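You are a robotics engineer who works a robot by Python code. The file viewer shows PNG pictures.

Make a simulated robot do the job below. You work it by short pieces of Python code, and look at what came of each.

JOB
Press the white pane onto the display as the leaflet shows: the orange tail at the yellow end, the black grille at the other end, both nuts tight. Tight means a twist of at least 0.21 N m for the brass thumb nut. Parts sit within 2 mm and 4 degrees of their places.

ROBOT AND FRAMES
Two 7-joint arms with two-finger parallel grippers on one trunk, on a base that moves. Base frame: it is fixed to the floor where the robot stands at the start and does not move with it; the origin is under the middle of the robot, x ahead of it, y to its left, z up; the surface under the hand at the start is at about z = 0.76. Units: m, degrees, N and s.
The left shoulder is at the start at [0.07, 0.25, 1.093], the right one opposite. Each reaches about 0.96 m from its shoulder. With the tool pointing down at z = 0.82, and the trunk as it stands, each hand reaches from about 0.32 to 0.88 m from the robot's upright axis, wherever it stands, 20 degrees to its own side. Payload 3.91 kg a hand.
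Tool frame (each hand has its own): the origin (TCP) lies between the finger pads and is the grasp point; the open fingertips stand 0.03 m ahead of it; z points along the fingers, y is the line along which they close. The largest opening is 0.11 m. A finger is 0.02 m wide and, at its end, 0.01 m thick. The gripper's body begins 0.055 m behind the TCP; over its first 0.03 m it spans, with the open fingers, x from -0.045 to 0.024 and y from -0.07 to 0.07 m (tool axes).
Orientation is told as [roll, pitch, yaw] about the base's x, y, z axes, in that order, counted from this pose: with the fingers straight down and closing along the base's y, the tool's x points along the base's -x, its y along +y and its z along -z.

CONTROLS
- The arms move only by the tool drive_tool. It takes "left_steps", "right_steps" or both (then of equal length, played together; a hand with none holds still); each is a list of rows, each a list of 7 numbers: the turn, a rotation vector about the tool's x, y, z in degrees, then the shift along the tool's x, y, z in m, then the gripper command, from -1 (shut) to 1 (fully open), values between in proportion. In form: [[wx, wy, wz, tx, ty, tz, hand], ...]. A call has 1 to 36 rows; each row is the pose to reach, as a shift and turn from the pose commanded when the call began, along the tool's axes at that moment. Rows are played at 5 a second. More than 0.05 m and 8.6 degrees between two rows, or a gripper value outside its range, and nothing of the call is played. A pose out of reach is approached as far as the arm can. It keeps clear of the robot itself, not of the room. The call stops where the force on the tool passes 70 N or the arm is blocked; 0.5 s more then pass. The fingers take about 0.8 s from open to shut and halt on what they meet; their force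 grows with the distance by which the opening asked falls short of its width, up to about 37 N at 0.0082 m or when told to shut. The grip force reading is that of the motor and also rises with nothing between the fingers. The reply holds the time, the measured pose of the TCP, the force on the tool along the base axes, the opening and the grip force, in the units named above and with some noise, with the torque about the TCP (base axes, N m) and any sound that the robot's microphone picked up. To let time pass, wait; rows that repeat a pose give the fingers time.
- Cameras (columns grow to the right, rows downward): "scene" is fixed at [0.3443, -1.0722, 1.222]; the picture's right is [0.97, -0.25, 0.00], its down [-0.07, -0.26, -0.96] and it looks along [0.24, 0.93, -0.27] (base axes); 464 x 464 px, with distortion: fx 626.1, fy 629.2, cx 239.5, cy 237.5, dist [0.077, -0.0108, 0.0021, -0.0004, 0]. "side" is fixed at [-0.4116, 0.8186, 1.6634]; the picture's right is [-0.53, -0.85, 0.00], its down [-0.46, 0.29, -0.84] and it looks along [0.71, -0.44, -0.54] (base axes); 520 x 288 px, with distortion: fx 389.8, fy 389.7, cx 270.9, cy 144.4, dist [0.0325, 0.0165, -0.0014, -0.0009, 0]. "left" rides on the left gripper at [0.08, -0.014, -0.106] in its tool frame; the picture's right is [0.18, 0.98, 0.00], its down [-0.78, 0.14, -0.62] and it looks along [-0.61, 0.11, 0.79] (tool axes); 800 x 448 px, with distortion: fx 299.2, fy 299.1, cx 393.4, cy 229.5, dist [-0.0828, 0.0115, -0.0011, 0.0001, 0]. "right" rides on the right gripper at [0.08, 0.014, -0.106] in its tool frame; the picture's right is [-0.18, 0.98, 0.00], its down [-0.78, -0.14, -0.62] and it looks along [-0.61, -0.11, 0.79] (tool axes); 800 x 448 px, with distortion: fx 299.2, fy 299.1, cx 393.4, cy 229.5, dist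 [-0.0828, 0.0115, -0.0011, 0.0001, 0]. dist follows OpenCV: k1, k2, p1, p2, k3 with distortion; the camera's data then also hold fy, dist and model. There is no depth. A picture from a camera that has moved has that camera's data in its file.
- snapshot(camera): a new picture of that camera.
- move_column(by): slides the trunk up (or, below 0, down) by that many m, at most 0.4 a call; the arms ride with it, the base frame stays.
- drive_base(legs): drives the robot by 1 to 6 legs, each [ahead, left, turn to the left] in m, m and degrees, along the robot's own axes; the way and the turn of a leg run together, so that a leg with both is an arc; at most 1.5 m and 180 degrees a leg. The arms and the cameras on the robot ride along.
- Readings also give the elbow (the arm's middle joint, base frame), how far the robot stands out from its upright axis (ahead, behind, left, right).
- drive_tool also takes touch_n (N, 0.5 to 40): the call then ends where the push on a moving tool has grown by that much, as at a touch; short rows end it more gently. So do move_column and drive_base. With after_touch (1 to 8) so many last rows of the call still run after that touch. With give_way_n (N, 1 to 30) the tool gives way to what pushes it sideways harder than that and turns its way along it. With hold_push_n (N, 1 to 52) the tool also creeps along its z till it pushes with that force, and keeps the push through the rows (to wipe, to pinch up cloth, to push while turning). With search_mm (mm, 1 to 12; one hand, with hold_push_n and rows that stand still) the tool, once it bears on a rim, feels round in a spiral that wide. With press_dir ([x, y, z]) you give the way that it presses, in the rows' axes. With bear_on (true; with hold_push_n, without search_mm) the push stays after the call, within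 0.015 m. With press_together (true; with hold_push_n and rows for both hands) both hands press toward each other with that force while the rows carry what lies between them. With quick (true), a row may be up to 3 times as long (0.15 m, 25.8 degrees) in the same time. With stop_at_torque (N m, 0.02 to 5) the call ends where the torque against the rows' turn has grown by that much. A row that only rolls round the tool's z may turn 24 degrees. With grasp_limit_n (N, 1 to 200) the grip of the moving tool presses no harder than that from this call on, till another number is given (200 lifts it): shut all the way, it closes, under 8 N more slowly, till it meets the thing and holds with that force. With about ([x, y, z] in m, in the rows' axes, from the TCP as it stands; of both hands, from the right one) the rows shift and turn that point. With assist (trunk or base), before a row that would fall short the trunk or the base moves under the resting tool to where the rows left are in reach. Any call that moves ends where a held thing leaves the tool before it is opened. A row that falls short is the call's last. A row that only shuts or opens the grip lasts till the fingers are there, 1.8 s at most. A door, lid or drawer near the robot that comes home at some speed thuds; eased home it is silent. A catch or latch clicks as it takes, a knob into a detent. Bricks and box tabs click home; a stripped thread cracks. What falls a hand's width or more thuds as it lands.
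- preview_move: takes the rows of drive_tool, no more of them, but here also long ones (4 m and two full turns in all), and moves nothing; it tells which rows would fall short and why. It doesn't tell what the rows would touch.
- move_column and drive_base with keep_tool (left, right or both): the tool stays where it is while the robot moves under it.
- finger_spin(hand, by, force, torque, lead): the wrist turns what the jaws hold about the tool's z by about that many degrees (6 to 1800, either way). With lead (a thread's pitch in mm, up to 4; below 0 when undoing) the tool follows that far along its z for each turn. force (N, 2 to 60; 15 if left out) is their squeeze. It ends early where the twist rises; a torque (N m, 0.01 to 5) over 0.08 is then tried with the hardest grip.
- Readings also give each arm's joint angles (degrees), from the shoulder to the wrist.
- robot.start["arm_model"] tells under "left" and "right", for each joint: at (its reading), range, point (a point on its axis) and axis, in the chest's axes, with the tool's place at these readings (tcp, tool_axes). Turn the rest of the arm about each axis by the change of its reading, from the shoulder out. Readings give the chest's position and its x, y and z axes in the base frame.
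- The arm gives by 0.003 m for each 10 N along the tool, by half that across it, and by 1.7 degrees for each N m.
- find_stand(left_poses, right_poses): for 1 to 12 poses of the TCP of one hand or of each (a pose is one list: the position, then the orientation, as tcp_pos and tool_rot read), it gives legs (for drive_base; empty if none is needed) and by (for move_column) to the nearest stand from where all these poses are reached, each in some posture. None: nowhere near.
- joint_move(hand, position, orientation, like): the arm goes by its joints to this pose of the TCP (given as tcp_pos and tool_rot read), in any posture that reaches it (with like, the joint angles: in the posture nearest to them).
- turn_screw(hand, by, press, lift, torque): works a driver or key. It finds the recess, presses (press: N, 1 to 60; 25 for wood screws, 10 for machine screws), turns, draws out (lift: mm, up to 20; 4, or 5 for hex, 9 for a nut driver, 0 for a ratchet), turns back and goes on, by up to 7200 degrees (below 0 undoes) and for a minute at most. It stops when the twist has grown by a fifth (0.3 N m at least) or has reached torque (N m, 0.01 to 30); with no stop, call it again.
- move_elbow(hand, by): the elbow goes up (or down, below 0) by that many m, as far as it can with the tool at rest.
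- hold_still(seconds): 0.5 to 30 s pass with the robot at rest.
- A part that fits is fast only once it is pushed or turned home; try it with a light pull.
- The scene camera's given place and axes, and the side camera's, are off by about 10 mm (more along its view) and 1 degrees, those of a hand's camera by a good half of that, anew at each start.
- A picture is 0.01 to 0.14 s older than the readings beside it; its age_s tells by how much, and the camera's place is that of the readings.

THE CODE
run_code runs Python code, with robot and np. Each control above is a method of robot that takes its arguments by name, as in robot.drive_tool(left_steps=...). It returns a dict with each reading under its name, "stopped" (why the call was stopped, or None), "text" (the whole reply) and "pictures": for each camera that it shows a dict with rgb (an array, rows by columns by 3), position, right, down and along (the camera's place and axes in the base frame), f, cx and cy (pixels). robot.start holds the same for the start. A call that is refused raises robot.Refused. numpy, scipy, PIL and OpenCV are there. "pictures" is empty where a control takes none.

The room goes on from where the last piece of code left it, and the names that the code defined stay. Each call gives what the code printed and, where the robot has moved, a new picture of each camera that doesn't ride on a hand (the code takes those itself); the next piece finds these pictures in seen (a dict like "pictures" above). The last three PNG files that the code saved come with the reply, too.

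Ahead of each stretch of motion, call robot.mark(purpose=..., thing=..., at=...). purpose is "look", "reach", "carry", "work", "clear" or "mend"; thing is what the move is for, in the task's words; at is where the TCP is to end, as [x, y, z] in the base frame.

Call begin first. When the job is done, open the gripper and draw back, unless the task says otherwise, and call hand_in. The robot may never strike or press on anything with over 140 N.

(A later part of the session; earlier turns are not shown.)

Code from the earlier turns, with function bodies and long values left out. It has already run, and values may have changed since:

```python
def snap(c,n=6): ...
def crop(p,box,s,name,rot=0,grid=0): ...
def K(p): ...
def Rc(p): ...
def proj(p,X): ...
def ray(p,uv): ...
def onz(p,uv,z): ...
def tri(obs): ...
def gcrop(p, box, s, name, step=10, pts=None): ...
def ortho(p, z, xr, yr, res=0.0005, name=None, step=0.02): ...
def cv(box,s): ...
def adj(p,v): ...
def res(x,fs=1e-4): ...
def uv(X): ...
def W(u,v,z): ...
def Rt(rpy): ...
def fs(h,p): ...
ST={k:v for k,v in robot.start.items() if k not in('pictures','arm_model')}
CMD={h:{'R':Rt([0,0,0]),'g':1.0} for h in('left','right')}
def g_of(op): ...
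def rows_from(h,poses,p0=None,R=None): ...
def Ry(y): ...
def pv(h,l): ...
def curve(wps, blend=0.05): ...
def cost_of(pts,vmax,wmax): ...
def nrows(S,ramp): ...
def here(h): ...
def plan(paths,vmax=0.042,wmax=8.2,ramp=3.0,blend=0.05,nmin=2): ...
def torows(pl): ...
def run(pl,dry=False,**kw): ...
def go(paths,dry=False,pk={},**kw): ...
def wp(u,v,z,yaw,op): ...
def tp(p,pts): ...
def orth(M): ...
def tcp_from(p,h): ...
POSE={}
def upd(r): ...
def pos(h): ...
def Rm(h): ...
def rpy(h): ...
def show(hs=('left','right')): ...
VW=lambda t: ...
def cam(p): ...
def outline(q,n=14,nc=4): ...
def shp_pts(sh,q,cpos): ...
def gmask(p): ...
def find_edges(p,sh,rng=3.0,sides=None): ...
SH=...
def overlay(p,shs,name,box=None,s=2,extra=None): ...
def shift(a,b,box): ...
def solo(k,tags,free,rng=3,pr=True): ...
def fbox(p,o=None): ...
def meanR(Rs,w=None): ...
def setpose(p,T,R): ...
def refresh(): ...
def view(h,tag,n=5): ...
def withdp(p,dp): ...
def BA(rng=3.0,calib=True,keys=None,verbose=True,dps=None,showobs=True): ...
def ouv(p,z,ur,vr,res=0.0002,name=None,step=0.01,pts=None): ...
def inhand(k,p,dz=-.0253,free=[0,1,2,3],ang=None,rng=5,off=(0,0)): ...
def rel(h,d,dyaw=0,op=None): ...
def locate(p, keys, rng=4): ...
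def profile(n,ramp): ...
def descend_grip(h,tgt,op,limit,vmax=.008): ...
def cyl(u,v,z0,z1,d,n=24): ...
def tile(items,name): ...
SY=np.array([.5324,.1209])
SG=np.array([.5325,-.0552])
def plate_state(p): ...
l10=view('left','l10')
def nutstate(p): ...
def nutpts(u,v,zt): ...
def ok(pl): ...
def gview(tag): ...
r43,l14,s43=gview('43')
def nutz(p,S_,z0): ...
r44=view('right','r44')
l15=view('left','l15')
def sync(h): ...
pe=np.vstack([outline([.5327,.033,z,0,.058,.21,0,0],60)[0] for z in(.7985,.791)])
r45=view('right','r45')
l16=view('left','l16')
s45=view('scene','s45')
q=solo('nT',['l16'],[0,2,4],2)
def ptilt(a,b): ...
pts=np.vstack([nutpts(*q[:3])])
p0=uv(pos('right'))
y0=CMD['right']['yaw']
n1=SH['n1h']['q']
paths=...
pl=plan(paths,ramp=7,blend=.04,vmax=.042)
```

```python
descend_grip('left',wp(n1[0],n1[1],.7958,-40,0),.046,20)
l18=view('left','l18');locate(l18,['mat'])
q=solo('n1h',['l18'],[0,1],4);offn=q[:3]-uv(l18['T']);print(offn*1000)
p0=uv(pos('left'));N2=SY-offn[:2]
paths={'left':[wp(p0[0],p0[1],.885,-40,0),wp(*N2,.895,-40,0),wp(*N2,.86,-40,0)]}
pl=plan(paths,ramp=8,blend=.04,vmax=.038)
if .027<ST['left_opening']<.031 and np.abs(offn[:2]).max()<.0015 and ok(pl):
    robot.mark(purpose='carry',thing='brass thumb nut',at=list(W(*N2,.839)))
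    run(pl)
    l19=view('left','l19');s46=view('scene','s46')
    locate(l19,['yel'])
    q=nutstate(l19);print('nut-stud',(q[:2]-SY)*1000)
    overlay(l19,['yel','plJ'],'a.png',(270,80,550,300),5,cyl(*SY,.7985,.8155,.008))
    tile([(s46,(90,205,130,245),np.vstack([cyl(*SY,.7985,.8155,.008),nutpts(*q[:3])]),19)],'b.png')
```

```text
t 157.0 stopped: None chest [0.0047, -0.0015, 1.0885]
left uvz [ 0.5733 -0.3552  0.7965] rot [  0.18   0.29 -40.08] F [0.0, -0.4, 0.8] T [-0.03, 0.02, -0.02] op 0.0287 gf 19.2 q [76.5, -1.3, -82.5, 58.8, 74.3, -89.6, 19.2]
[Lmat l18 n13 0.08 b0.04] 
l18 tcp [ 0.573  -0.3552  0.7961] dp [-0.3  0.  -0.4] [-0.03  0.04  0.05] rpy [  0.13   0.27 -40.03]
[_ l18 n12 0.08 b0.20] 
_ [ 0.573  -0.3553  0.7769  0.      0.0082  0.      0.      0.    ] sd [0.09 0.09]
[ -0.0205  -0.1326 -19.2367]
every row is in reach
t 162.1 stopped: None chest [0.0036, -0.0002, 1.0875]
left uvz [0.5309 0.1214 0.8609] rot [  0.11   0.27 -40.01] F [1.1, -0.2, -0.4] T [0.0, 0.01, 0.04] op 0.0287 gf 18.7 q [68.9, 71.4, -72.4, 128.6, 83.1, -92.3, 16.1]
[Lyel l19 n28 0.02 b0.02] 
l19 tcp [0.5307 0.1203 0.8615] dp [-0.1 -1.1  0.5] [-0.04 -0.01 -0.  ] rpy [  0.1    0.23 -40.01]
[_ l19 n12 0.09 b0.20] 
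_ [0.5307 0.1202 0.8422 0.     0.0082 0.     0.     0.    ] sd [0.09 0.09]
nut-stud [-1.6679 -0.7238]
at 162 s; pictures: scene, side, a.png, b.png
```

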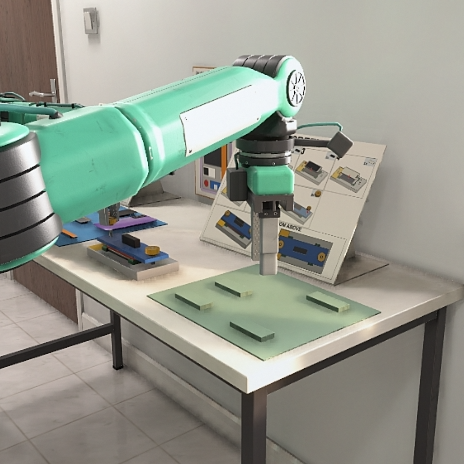

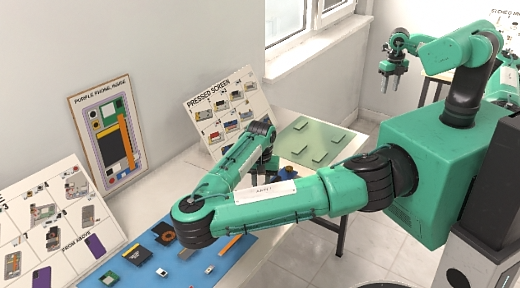

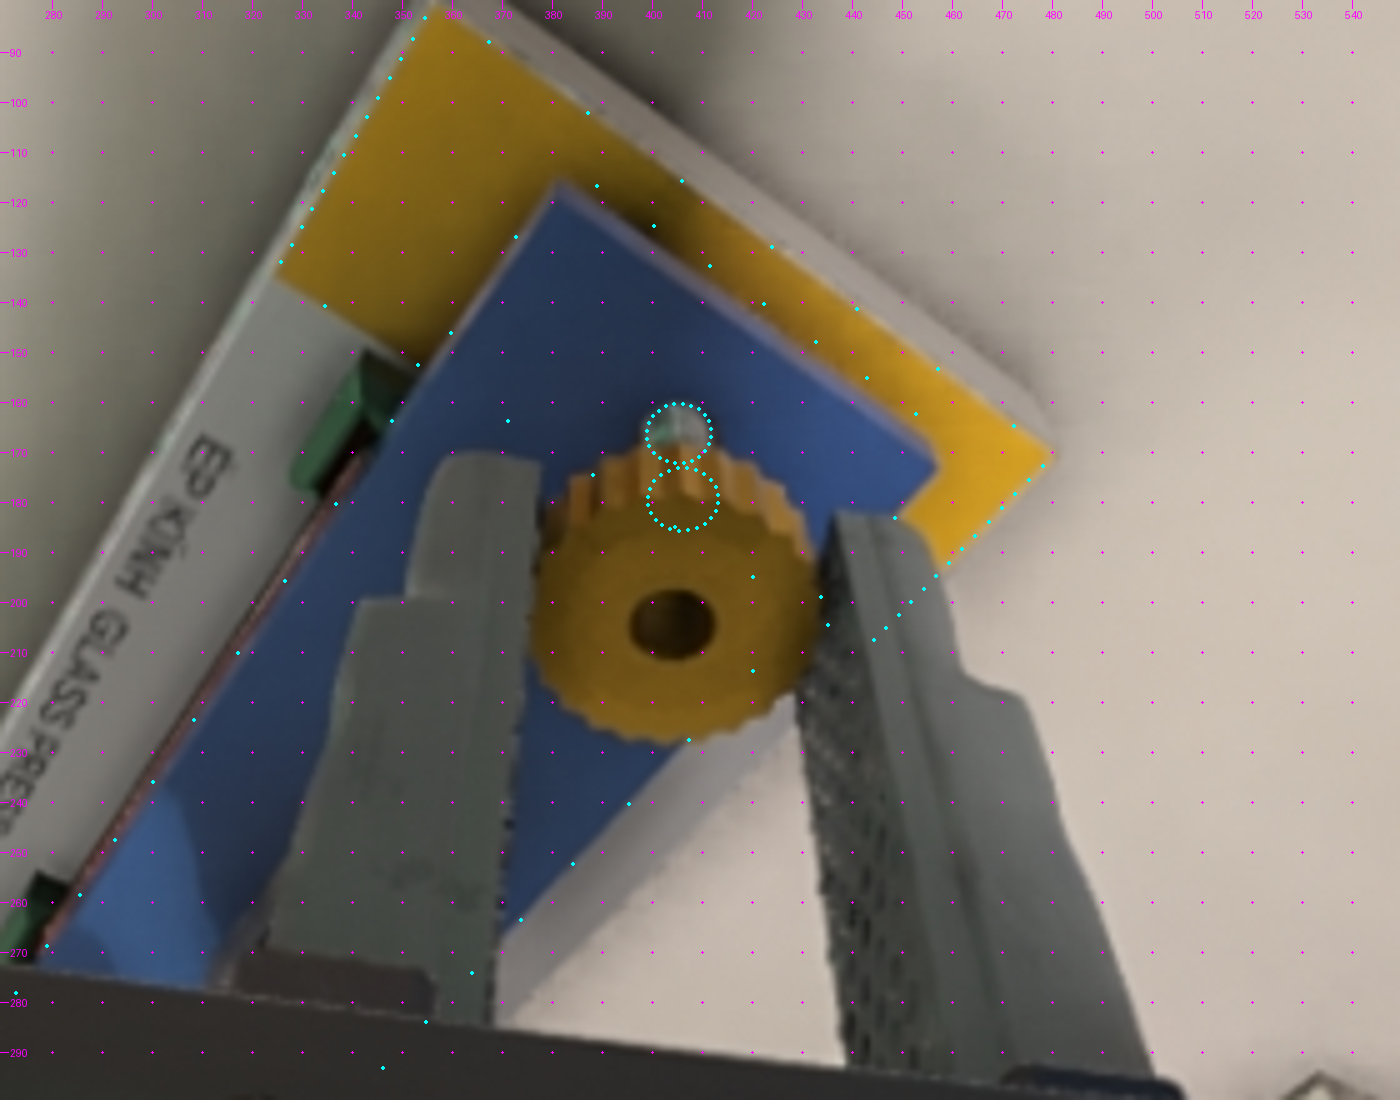

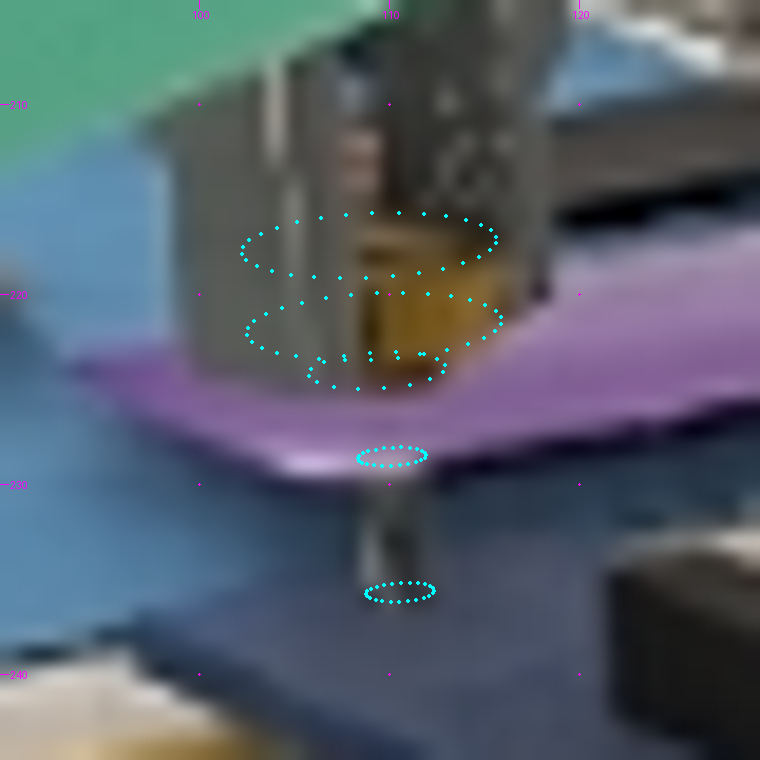

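```python
e=q[:2]-SY
a=np.array([rel('left',[-e[0]*f,-e[1]*f,-z]) for f,z in[(.5,.0012),(1,.004),(1,.0065),(1,.0075)]])
run({'left':a})
l20=view('left','l20');locate(l20,['yel']);q=nutstate(l20);e=q[:2]-SY;print('nut-stud',e*1000)
if np.abs(e).max()<.0012:
    D=uv(pos('left'))[2]-.8365
    a=np.array([rel('left',[-e[0]*.9,-e[1]*.9,-z]) for z in[.001,.0022,.0035,.005,.007,.009,.011,.013,D-.002,D-.001,D]])
    run({'left':a},touch_n=4)
    l21=view('left','l21');locate(l21,['yel']);q=nutstate(l21);e=q[:2]-SY;print('nut-stud',e*1000)
    s47=view('scene','s47')
    overlay(l21,['yel','plJ'],'a.png',(270,80,550,300),5)
    tile([(s47,(90,205,170,270),np.vstack([nutpts(*q[:3])]),15)],'b.png')
```

```text
t 163.0 stopped: None chest [0.0036, -0.0001, 1.0875]
left uvz [0.5334 0.1209 0.8541] rot [  0.12   0.28 -40.03] F [1.0, -0.4, -0.8] T [-0.01, 0.0, -0.01] op 0.0287 gf 18.9 q [68.1, 71.5, -72.7, 128.2, 82.3, -91.5, 15.6]
[Lyel l20 n27 0.04 b-0.03] 
l20 tcp [0.5324 0.121  0.854 ] dp [-1.   0.1 -0.1] [0.01 0.04 0.01] rpy [  0.09   0.3  -40.01]
[_ l20 n12 0.09 b0.20] 
_ [0.5324 0.1208 0.8347 0.     0.0082 0.     0.     0.    ] sd [0.09 0.09]
nut-stud [-0.0284 -0.0506]
t 165.4 stopped: None chest [0.0031, -0.0002, 1.0876]
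left uvz [0.5331 0.1207 0.8389] rot [  0.1    0.23 -40.05] F [-3.3, 0.1, 3.3] T [0.02, -0.02, 0.02] op 0.0287 gf 18.7 q [66.5, 71.2, -73.6, 127.8, 80.3, -90.0, 15.5]
[Lyel l21 n28 0.03 b0.01] 
l21 tcp [0.5323 0.1209 0.8387] dp [-0.7  0.3 -0.2] [ 0.01  0.02 -0.  ] rpy [  0.09   0.25 -40.05]
[_ l21 n12 0.09 b0.16] 
_ [0.5323 0.1208 0.8195 0.     0.0082 0.     0.     0.    ] sd [0.09 0.09]
nut-stud [-0.1302 -0.1045]
at 165 s; pictures: scene, side, a.png, b.png
```

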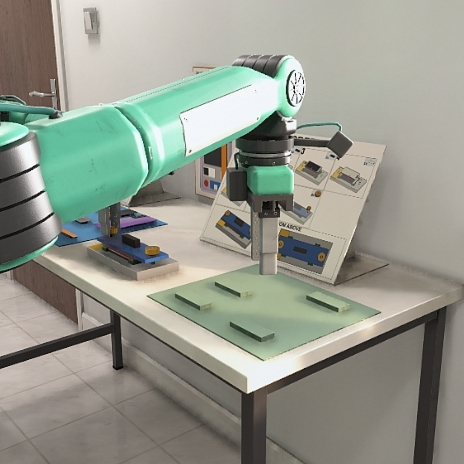

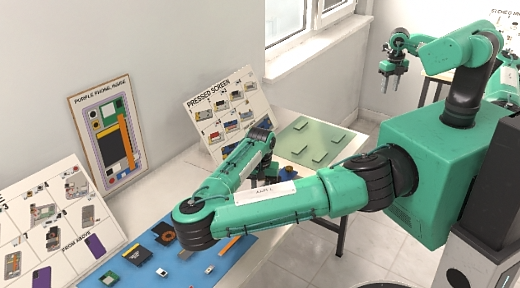

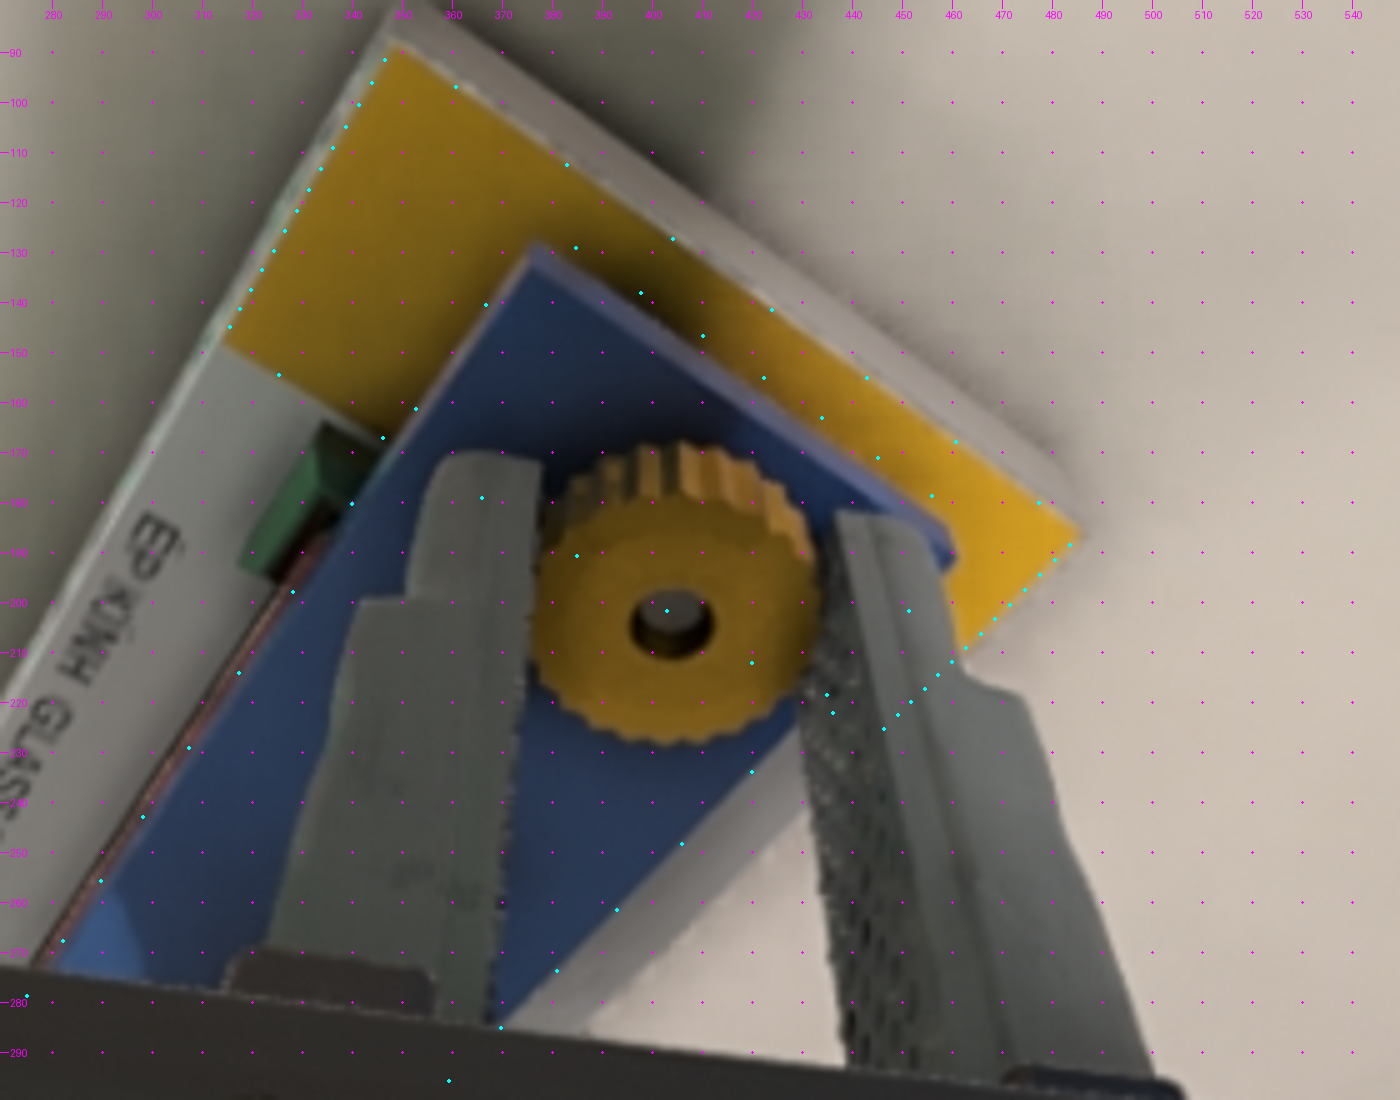

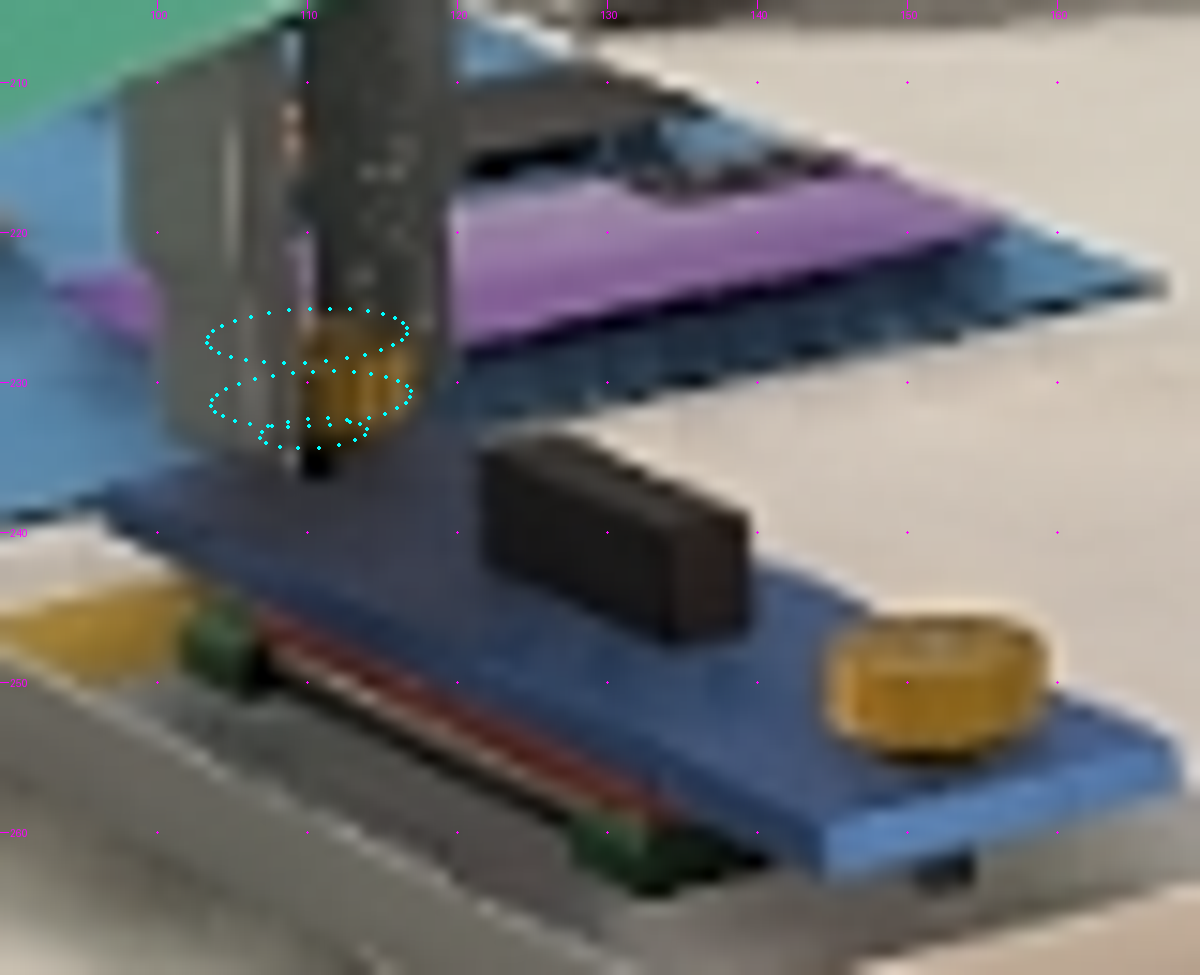

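```python
robot.mark(purpose='work',thing='brass thumb nut',at=list(W(*SY,.834)))
r=upd(robot.finger_spin(hand='left',by=1560,force=15,lead=1.25,torque=0.07));show(['left']);sync('left')
l22=view('left','l22');s48=view('scene','s48');locate(l22,['yel'])
q=nutz(l22,SY,.8142)
print(shift(s47,s48,(140,250,172,266)),shift(s47,s48,(94,234,112,246)))
overlay(l22,['yel','plJ'],'a.png',(270,80,550,300),5)
tile([(s48,(90,205,170,270),np.vstack([nutpts(*q[:3])]),15)],'b.png')
```

```text
t 229.1 stopped: the twist at the wrist rose to the torque asked for chest [0.0035, -0.0002, 1.0875]
left uvz [0.5331 0.1204 0.8351] rot [  0.19   0.12 -17.93] F [0.2, 0.0, 1.3] T [0.01, 0.0, -0.01] op 0.0446 gf 0.1 q [36.5, 63.3, -38.1, 127.8, 73.5, -104.0, 34.2]
  >> left_mean force: [-0.05, -0.42, -0.97]
  >> right_mean force: [0.27, -0.31, 0.21]
  >> fingers rolled: 1477.0
  >> strokes: 11
[Lyel l22 n26 0.09 b-0.10] 
l22 tcp [0.5325 0.1206 0.8355] dp [-0.5  0.2  0.5] [ 0.   -0.02  0.03] rpy [  0.21   0.11 -17.89]
[_ l22 n9 0.54 b0.04] 
_ [0.5316 0.1209 0.8164 0.     0.0082 0.     0.     0.    ] sd [0.21 0.37]
(0.952, array([ 0.0228, -0.2745], dtype=float32)) (0.891, array([-0.9694,  0.3057], dtype=float32))
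at 229 s; pictures: scene, side, a.png, b.png
```

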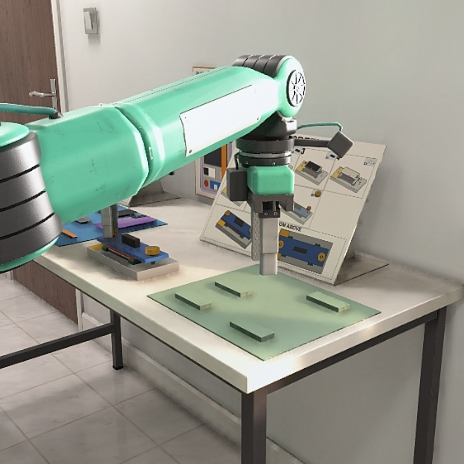

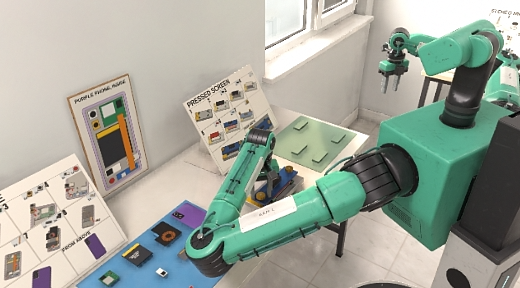

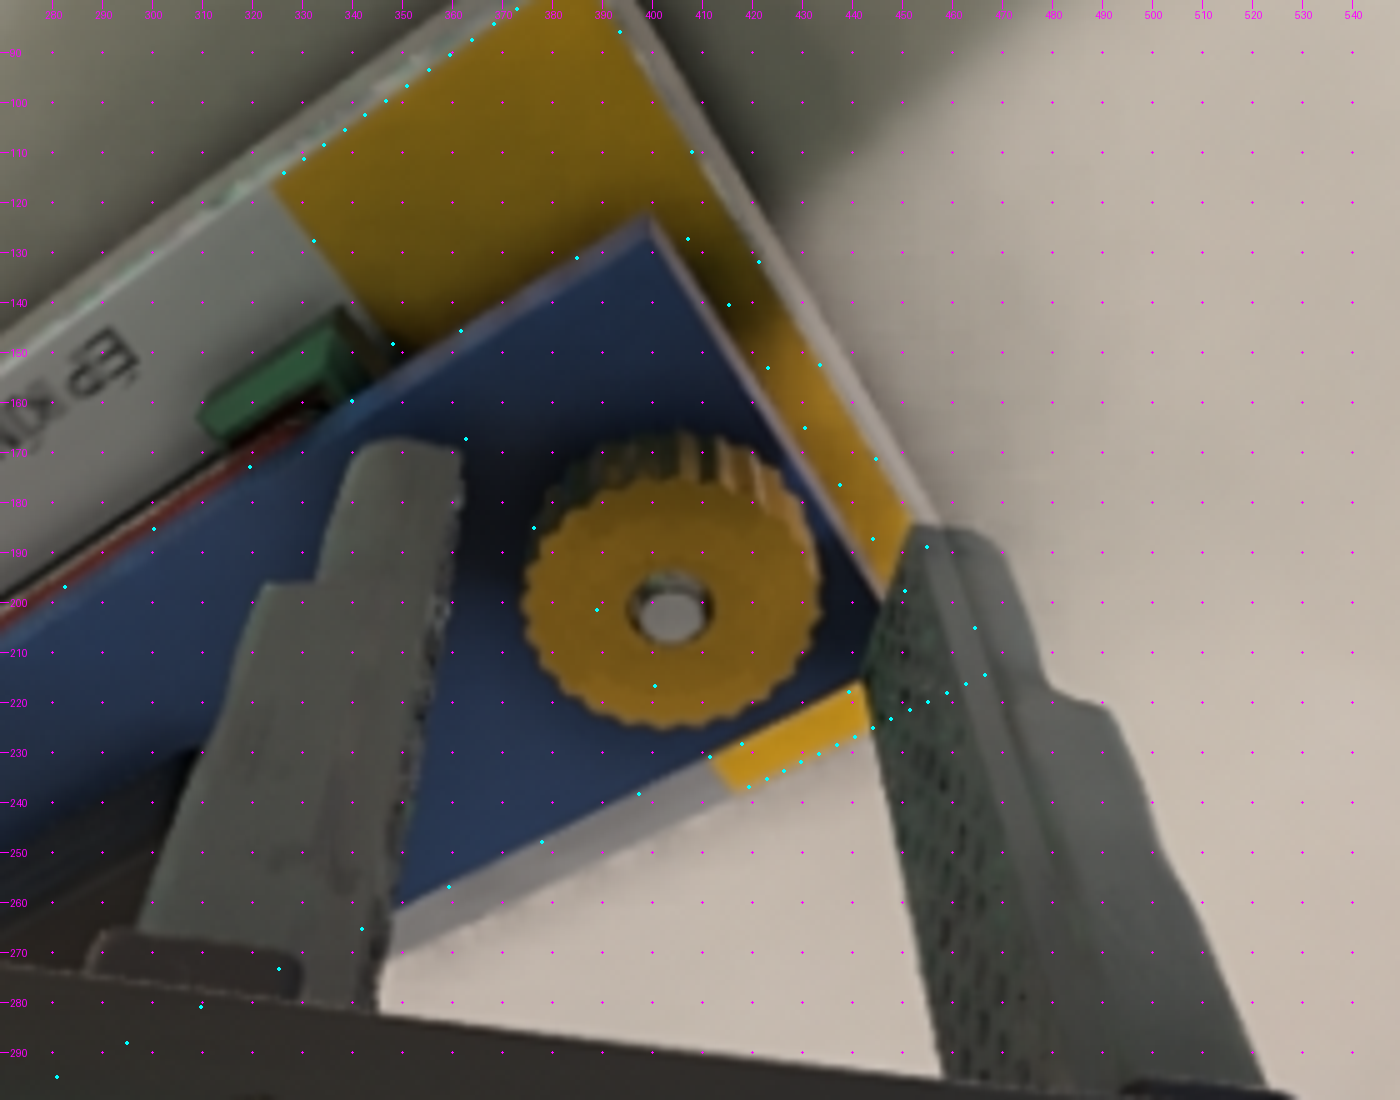

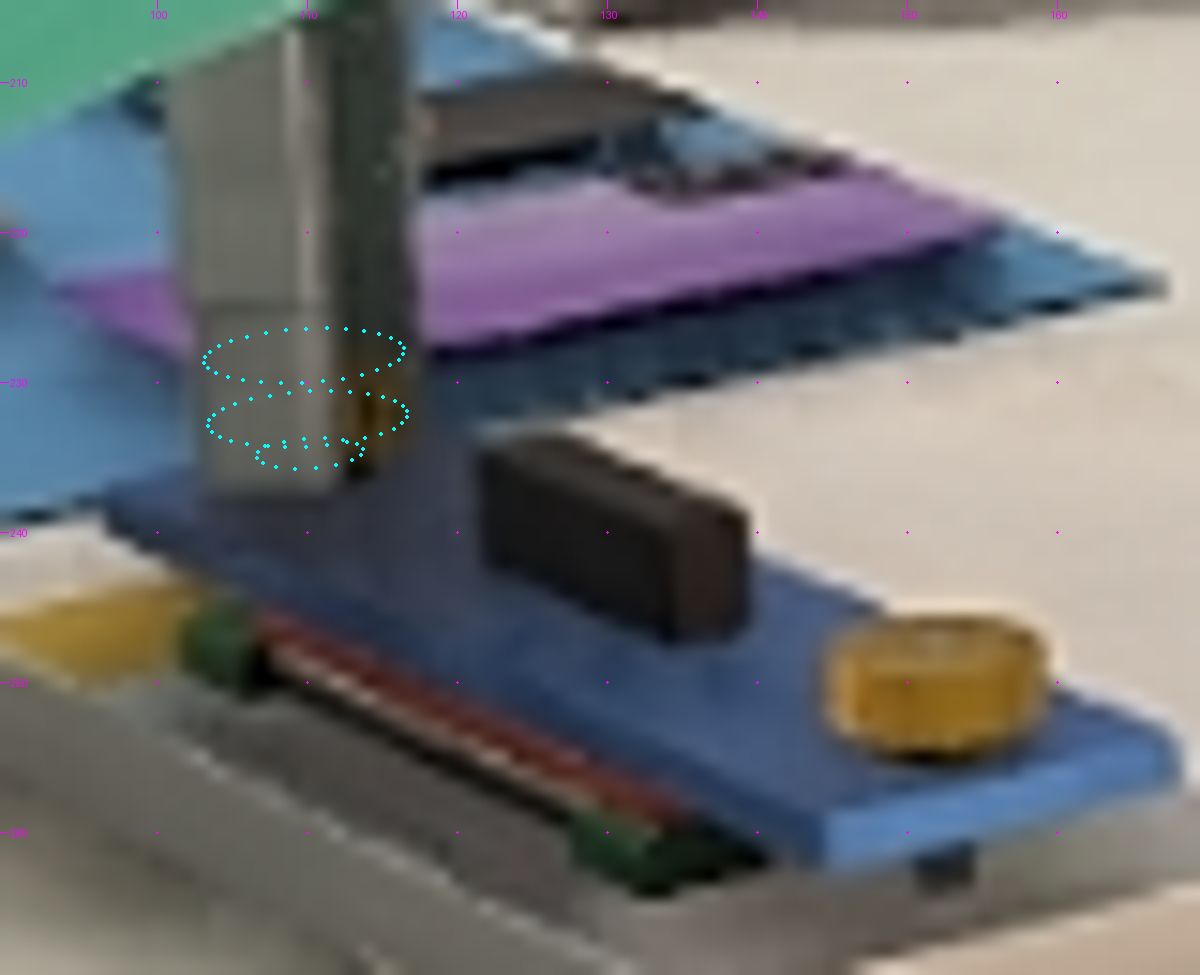

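```python
SG=np.array([.5324,-.0548])
CMD['left']['R']=l22['RT'];CMD['left']['op']=.0446
p0=uv(pos('left'));y0=CMD['left']['yaw']
pl=plan({'left':[wp(p0[0],p0[1],.872,y0,.045),wp(*SG,.872,y0,.045),wp(*SG,.8345,y0,.045)]},ramp=6,blend=.02,vmax=.03)
print(uv(pl['left'][:,:3]))
if ok(pl):
    robot.mark(purpose='reach',thing='brass thumb nut',at=list(W(*SG,.8345)))
    run(pl)
    l23=view('left','l23');locate(l23,['jig','plJ'],3)
    SH['nT']['q'][:3]=[*SG,.8146];SH['nT']['q'][4]=.0293
    q=solo('nT',['l23'],[0,1,4],4);print('nut rel tcp',(q[:3]-uv(l23['T']))*1000)
    overlay(l23,['jig','plJ'],'a.png',(270,80,550,300),5,nutpts(*q[:3]))
```

```text
[[ 0.5325  0.1206  0.8419]
 [ 0.5325  0.1184  0.8639]
 [ 0.5325  0.0917  0.872 ]
 [ 0.5325  0.0622  0.872 ]
 [ 0.5325  0.0328  0.872 ]
 [ 0.5324  0.0033  0.872 ]
 [ 0.5324 -0.0256  0.872 ]
 [ 0.5324 -0.0497  0.8674]
 [ 0.5324 -0.0548  0.8502]
 [ 0.5324 -0.0548  0.8393]
 [ 0.5324 -0.0548  0.835 ]
 [ 0.5324 -0.0548  0.8345]]
every row is in reach
t 232.2 stopped: None chest [0.0042, -0.0001, 1.0882]
left uvz [ 0.533  -0.0562  0.8342] rot [  0.2    0.13 -17.85] F [0.3, 0.4, 0.4] T [0.0, 0.01, 0.01] op 0.0446 gf 0.1 q [67.2, 42.1, -72.0, 115.3, 75.5, -99.2, 51.5]
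[Ljig l23 n23 0.28 b-0.22] [LplJ l23 n19 0.22 b-0.34] 
l23 tcp [ 0.5322 -0.0559  0.8343] dp [-0.8  0.3  0. ] [ 0.08 -0.04 -0.09] rpy [  0.29   0.15 -17.94]
[_ l23 n18 0.25 b-0.01] 
_ [ 0.5321 -0.055   0.8146  0.      0.0293  0.      0.      0.01  ] sd [0.09 0.11 0.25]
nut rel tcp [ -0.0902   0.9446 -19.6522]
at 232 s; pictures: scene, side, a.png
```

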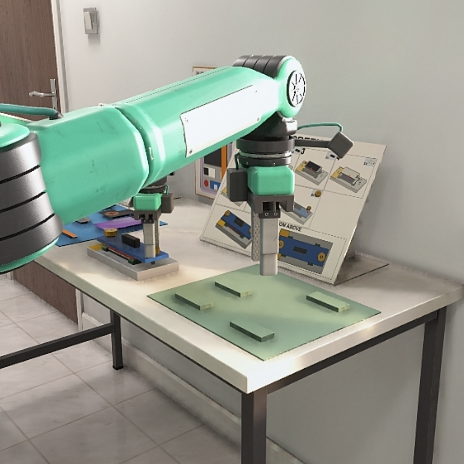

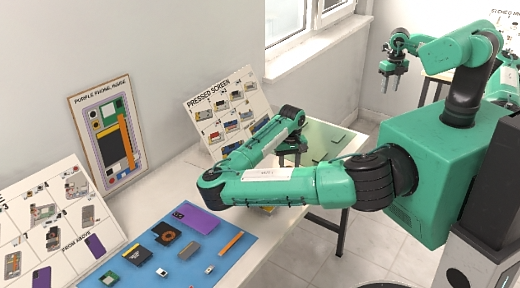

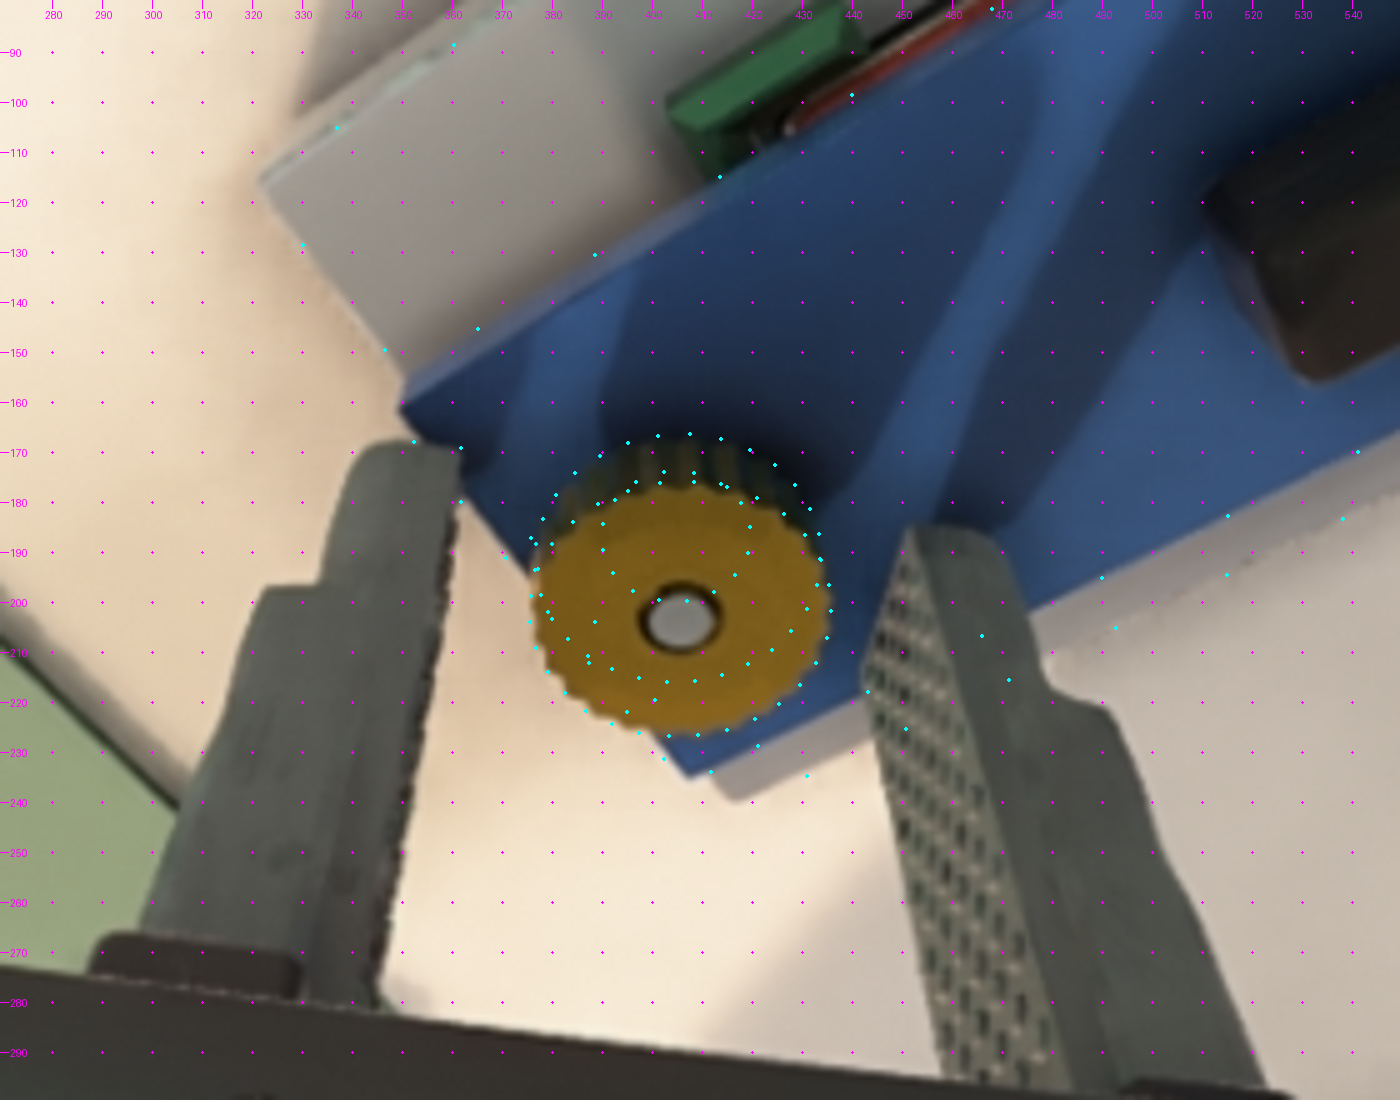

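```python
robot.mark(purpose='work',thing='brass thumb nut',at=list(W(*SG,.8333)))
run({'left':np.array([rel('left',[0,.0009,-.0003],0,0)])},grasp_limit_n=200)
r=upd(robot.finger_spin(hand='left',by=540,force=20,lead=1.25,torque=0.28));show(['left']);sync('left')
l24=view('left','l24');s49=view('scene','s49');locate(l24,['jig','plJ'],3)
print(shift(s47,s49,(140,250,172,266)),shift(s48,s49,(140,250,172,266)),shift(s47,s49,(130,262,180,284)))
overlay(l24,['jig','plJ'],'a.png',(270,80,550,300),5)
tile([(s49,(80,210,190,290),None,12)],'b.png')
```

```text
t 232.8 stopped: None chest [0.0043, -0.0003, 1.0883]
left uvz [ 0.5322 -0.0544  0.8353] rot [  0.22  -0.23 -17.88] F [1.3, -0.8, 0.9] T [0.03, 0.03, 0.0] op 0.0289 gf 37.2 q [67.1, 42.4, -71.9, 115.8, 75.2, -98.9, 51.6]
t 248.5 stopped: the twist at the wrist rose to the torque asked for chest [0.0041, -0.0002, 1.0883]
left uvz [ 0.5321 -0.056   0.8346] rot [ -0.08   0.03 -59.26] F [0.4, -0.1, -0.4] T [0.01, 0.03, -0.02] op 0.0459 gf 0.1 q [63.1, 41.0, -67.1, 115.3, 73.4, -102.2, 9.2]
  >> left_mean force: [0.37, -0.23, -0.25]
  >> right_mean force: [-0.27, 0.03, 0.19]
  >> fingers rolled: 270.0
  >> strokes: 4
[Ljig l24 n14 0.67 b-0.05] [LplJ l24 n11 0.20 b-0.06] 
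l24 tcp [ 0.5323 -0.0554  0.8346] dp [0.2 0.6 0. ] [ 0.02 -0.1   0.03] rpy [  0.01   0.03 -59.23]
(0.77, array([0.958 , 0.2047], dtype=float32)) (0.719, array([0.4691, 0.5496], dtype=float32)) (0.919, array([ 0.3314, -0.4835], dtype=float32))
at 249 s; pictures: scene, side, a.png, b.png
```

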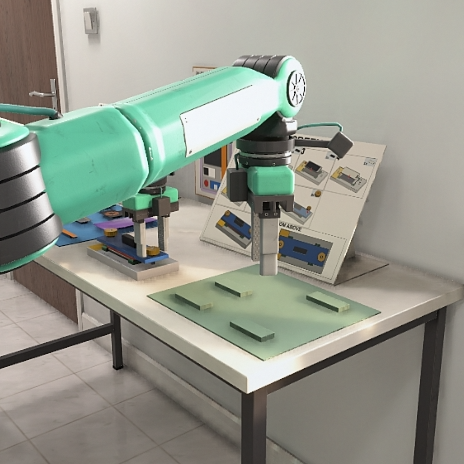

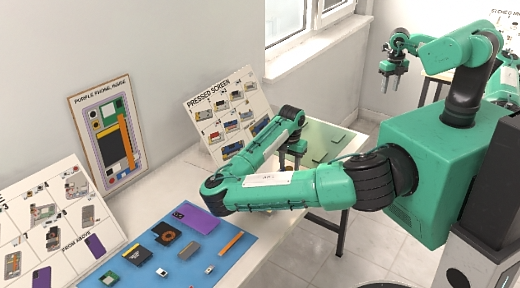

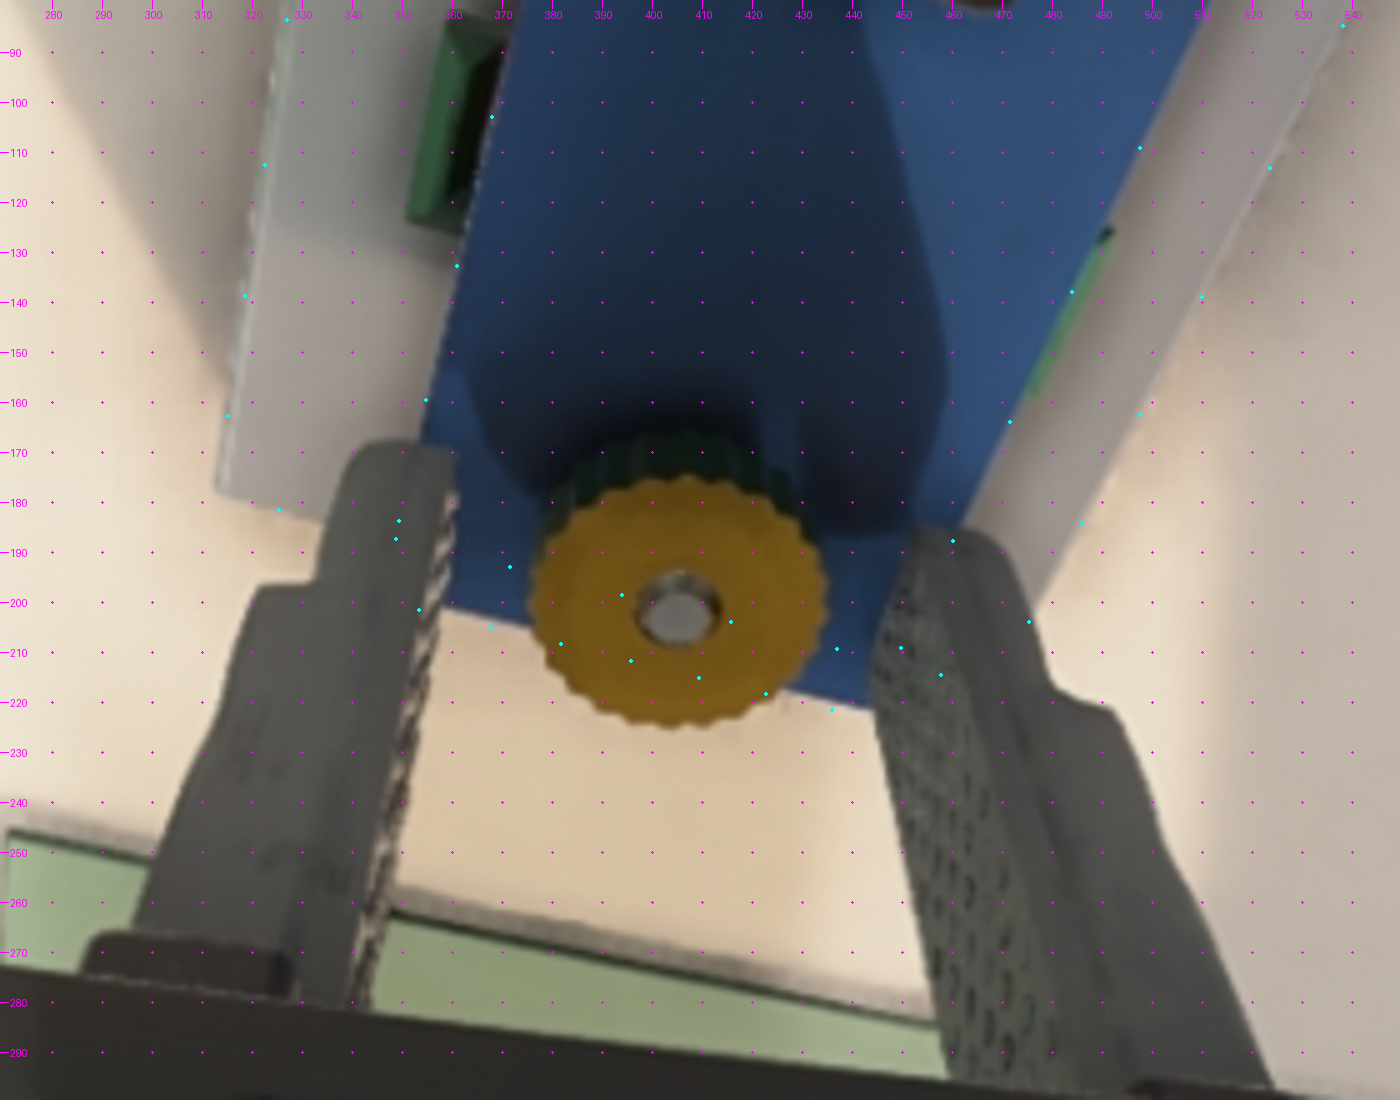

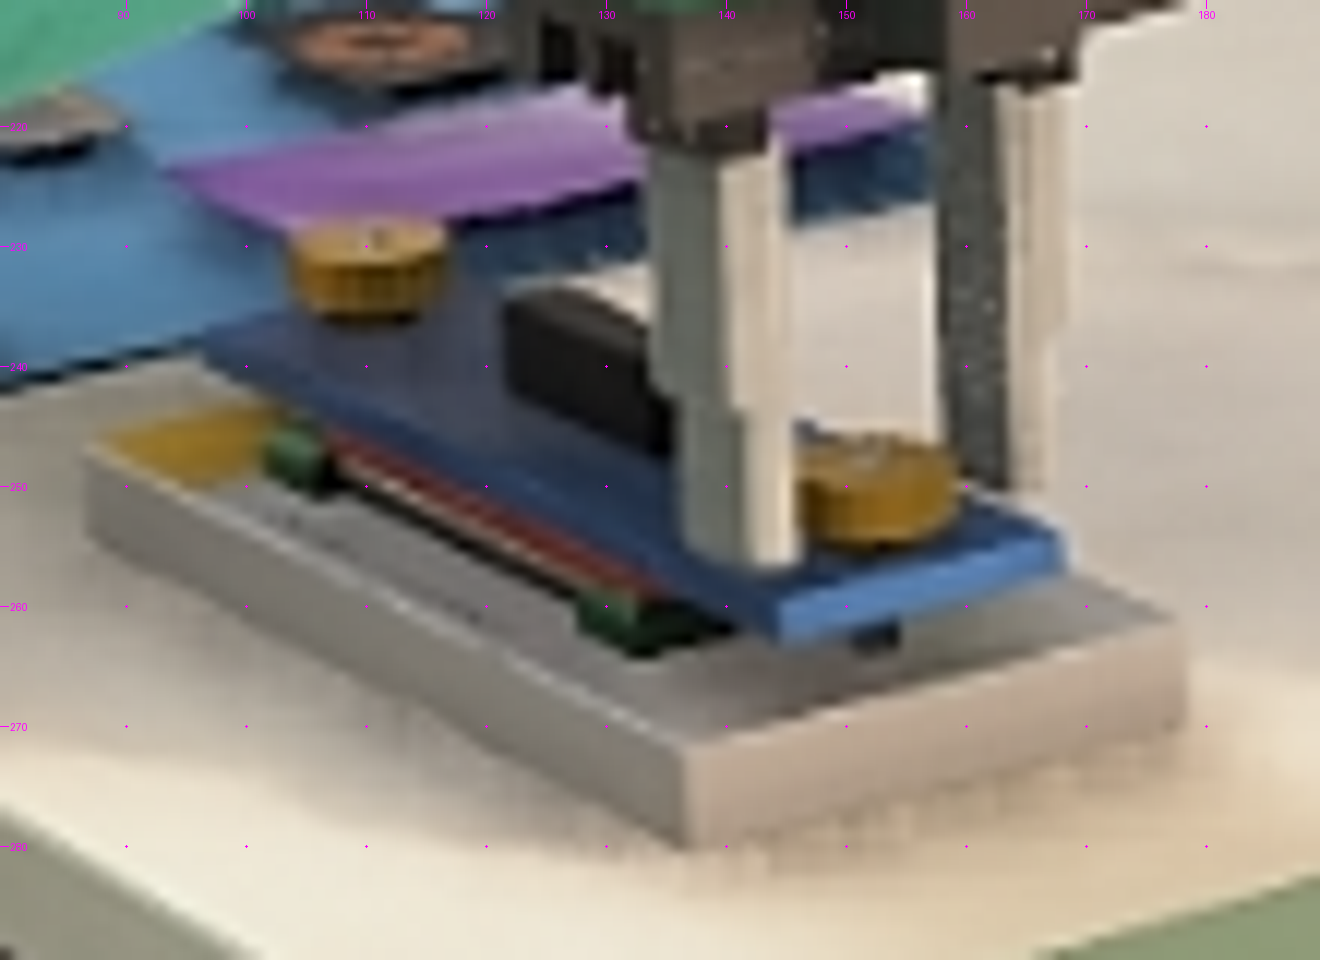

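```python
CMD['left']['R']=l24['RT'];CMD['left']['op']=.0459
p0=uv(pos('left'));y0=CMD['left']['yaw']
pl=plan({'left':[wp(p0[0],p0[1],.872,y0,.046),wp(*SY,.872,y0,.046),wp(*SY,.8338,y0,.046)]},ramp=6,blend=.02,vmax=.03)
if ok(pl):
    robot.mark(purpose='reach',thing='brass thumb nut',at=list(W(*SY,.8338)))
    run(pl)
    l25=view('left','l25');locate(l25,['yel'],4)
    SH['nT']['q'][:3]=[*SY,.8138]
    q=solo('nT',['l25'],[0,1,4],4);e=q[:3]-uv(l25['T']);print('nut rel tcp',e*1000,(SY-uv(l25['T'])[:2])*1000)
    overlay(l25,['yel','plJ'],'a.png',(270,80,550,300),5,nutpts(*q[:3]))
```

```text
every row is in reach
t 251.2 stopped: None chest [0.0044, -0.0008, 1.0889]
left uvz [0.5315 0.1213 0.8322] rot [ -0.13  -0.03 -59.12] F [0.6, 0.6, 0.1] T [0.02, 0.01, 0.01] op 0.0459 gf 0.0 q [58.4, 70.5, -65.4, 127.8, 78.6, -91.8, -4.2]
[Lyel l25 n29 0.07 b-0.05] 
l25 tcp [0.5318 0.1212 0.8327] dp [ 0.2 -0.2  0.5] [ 0.   -0.02 -0.03] rpy [ -0.11  -0.03 -59.14]
[_ l25 n36 0.25 b-0.02] 
_ [0.5324 0.1206 0.8138 0.     0.0293 0.     0.     0.01  ] sd [0.06 0.06 0.23]
nut rel tcp [  0.6497  -0.5523 -18.8667] [ 0.646  -0.2616]
at 251 s; pictures: scene, side, a.png
```

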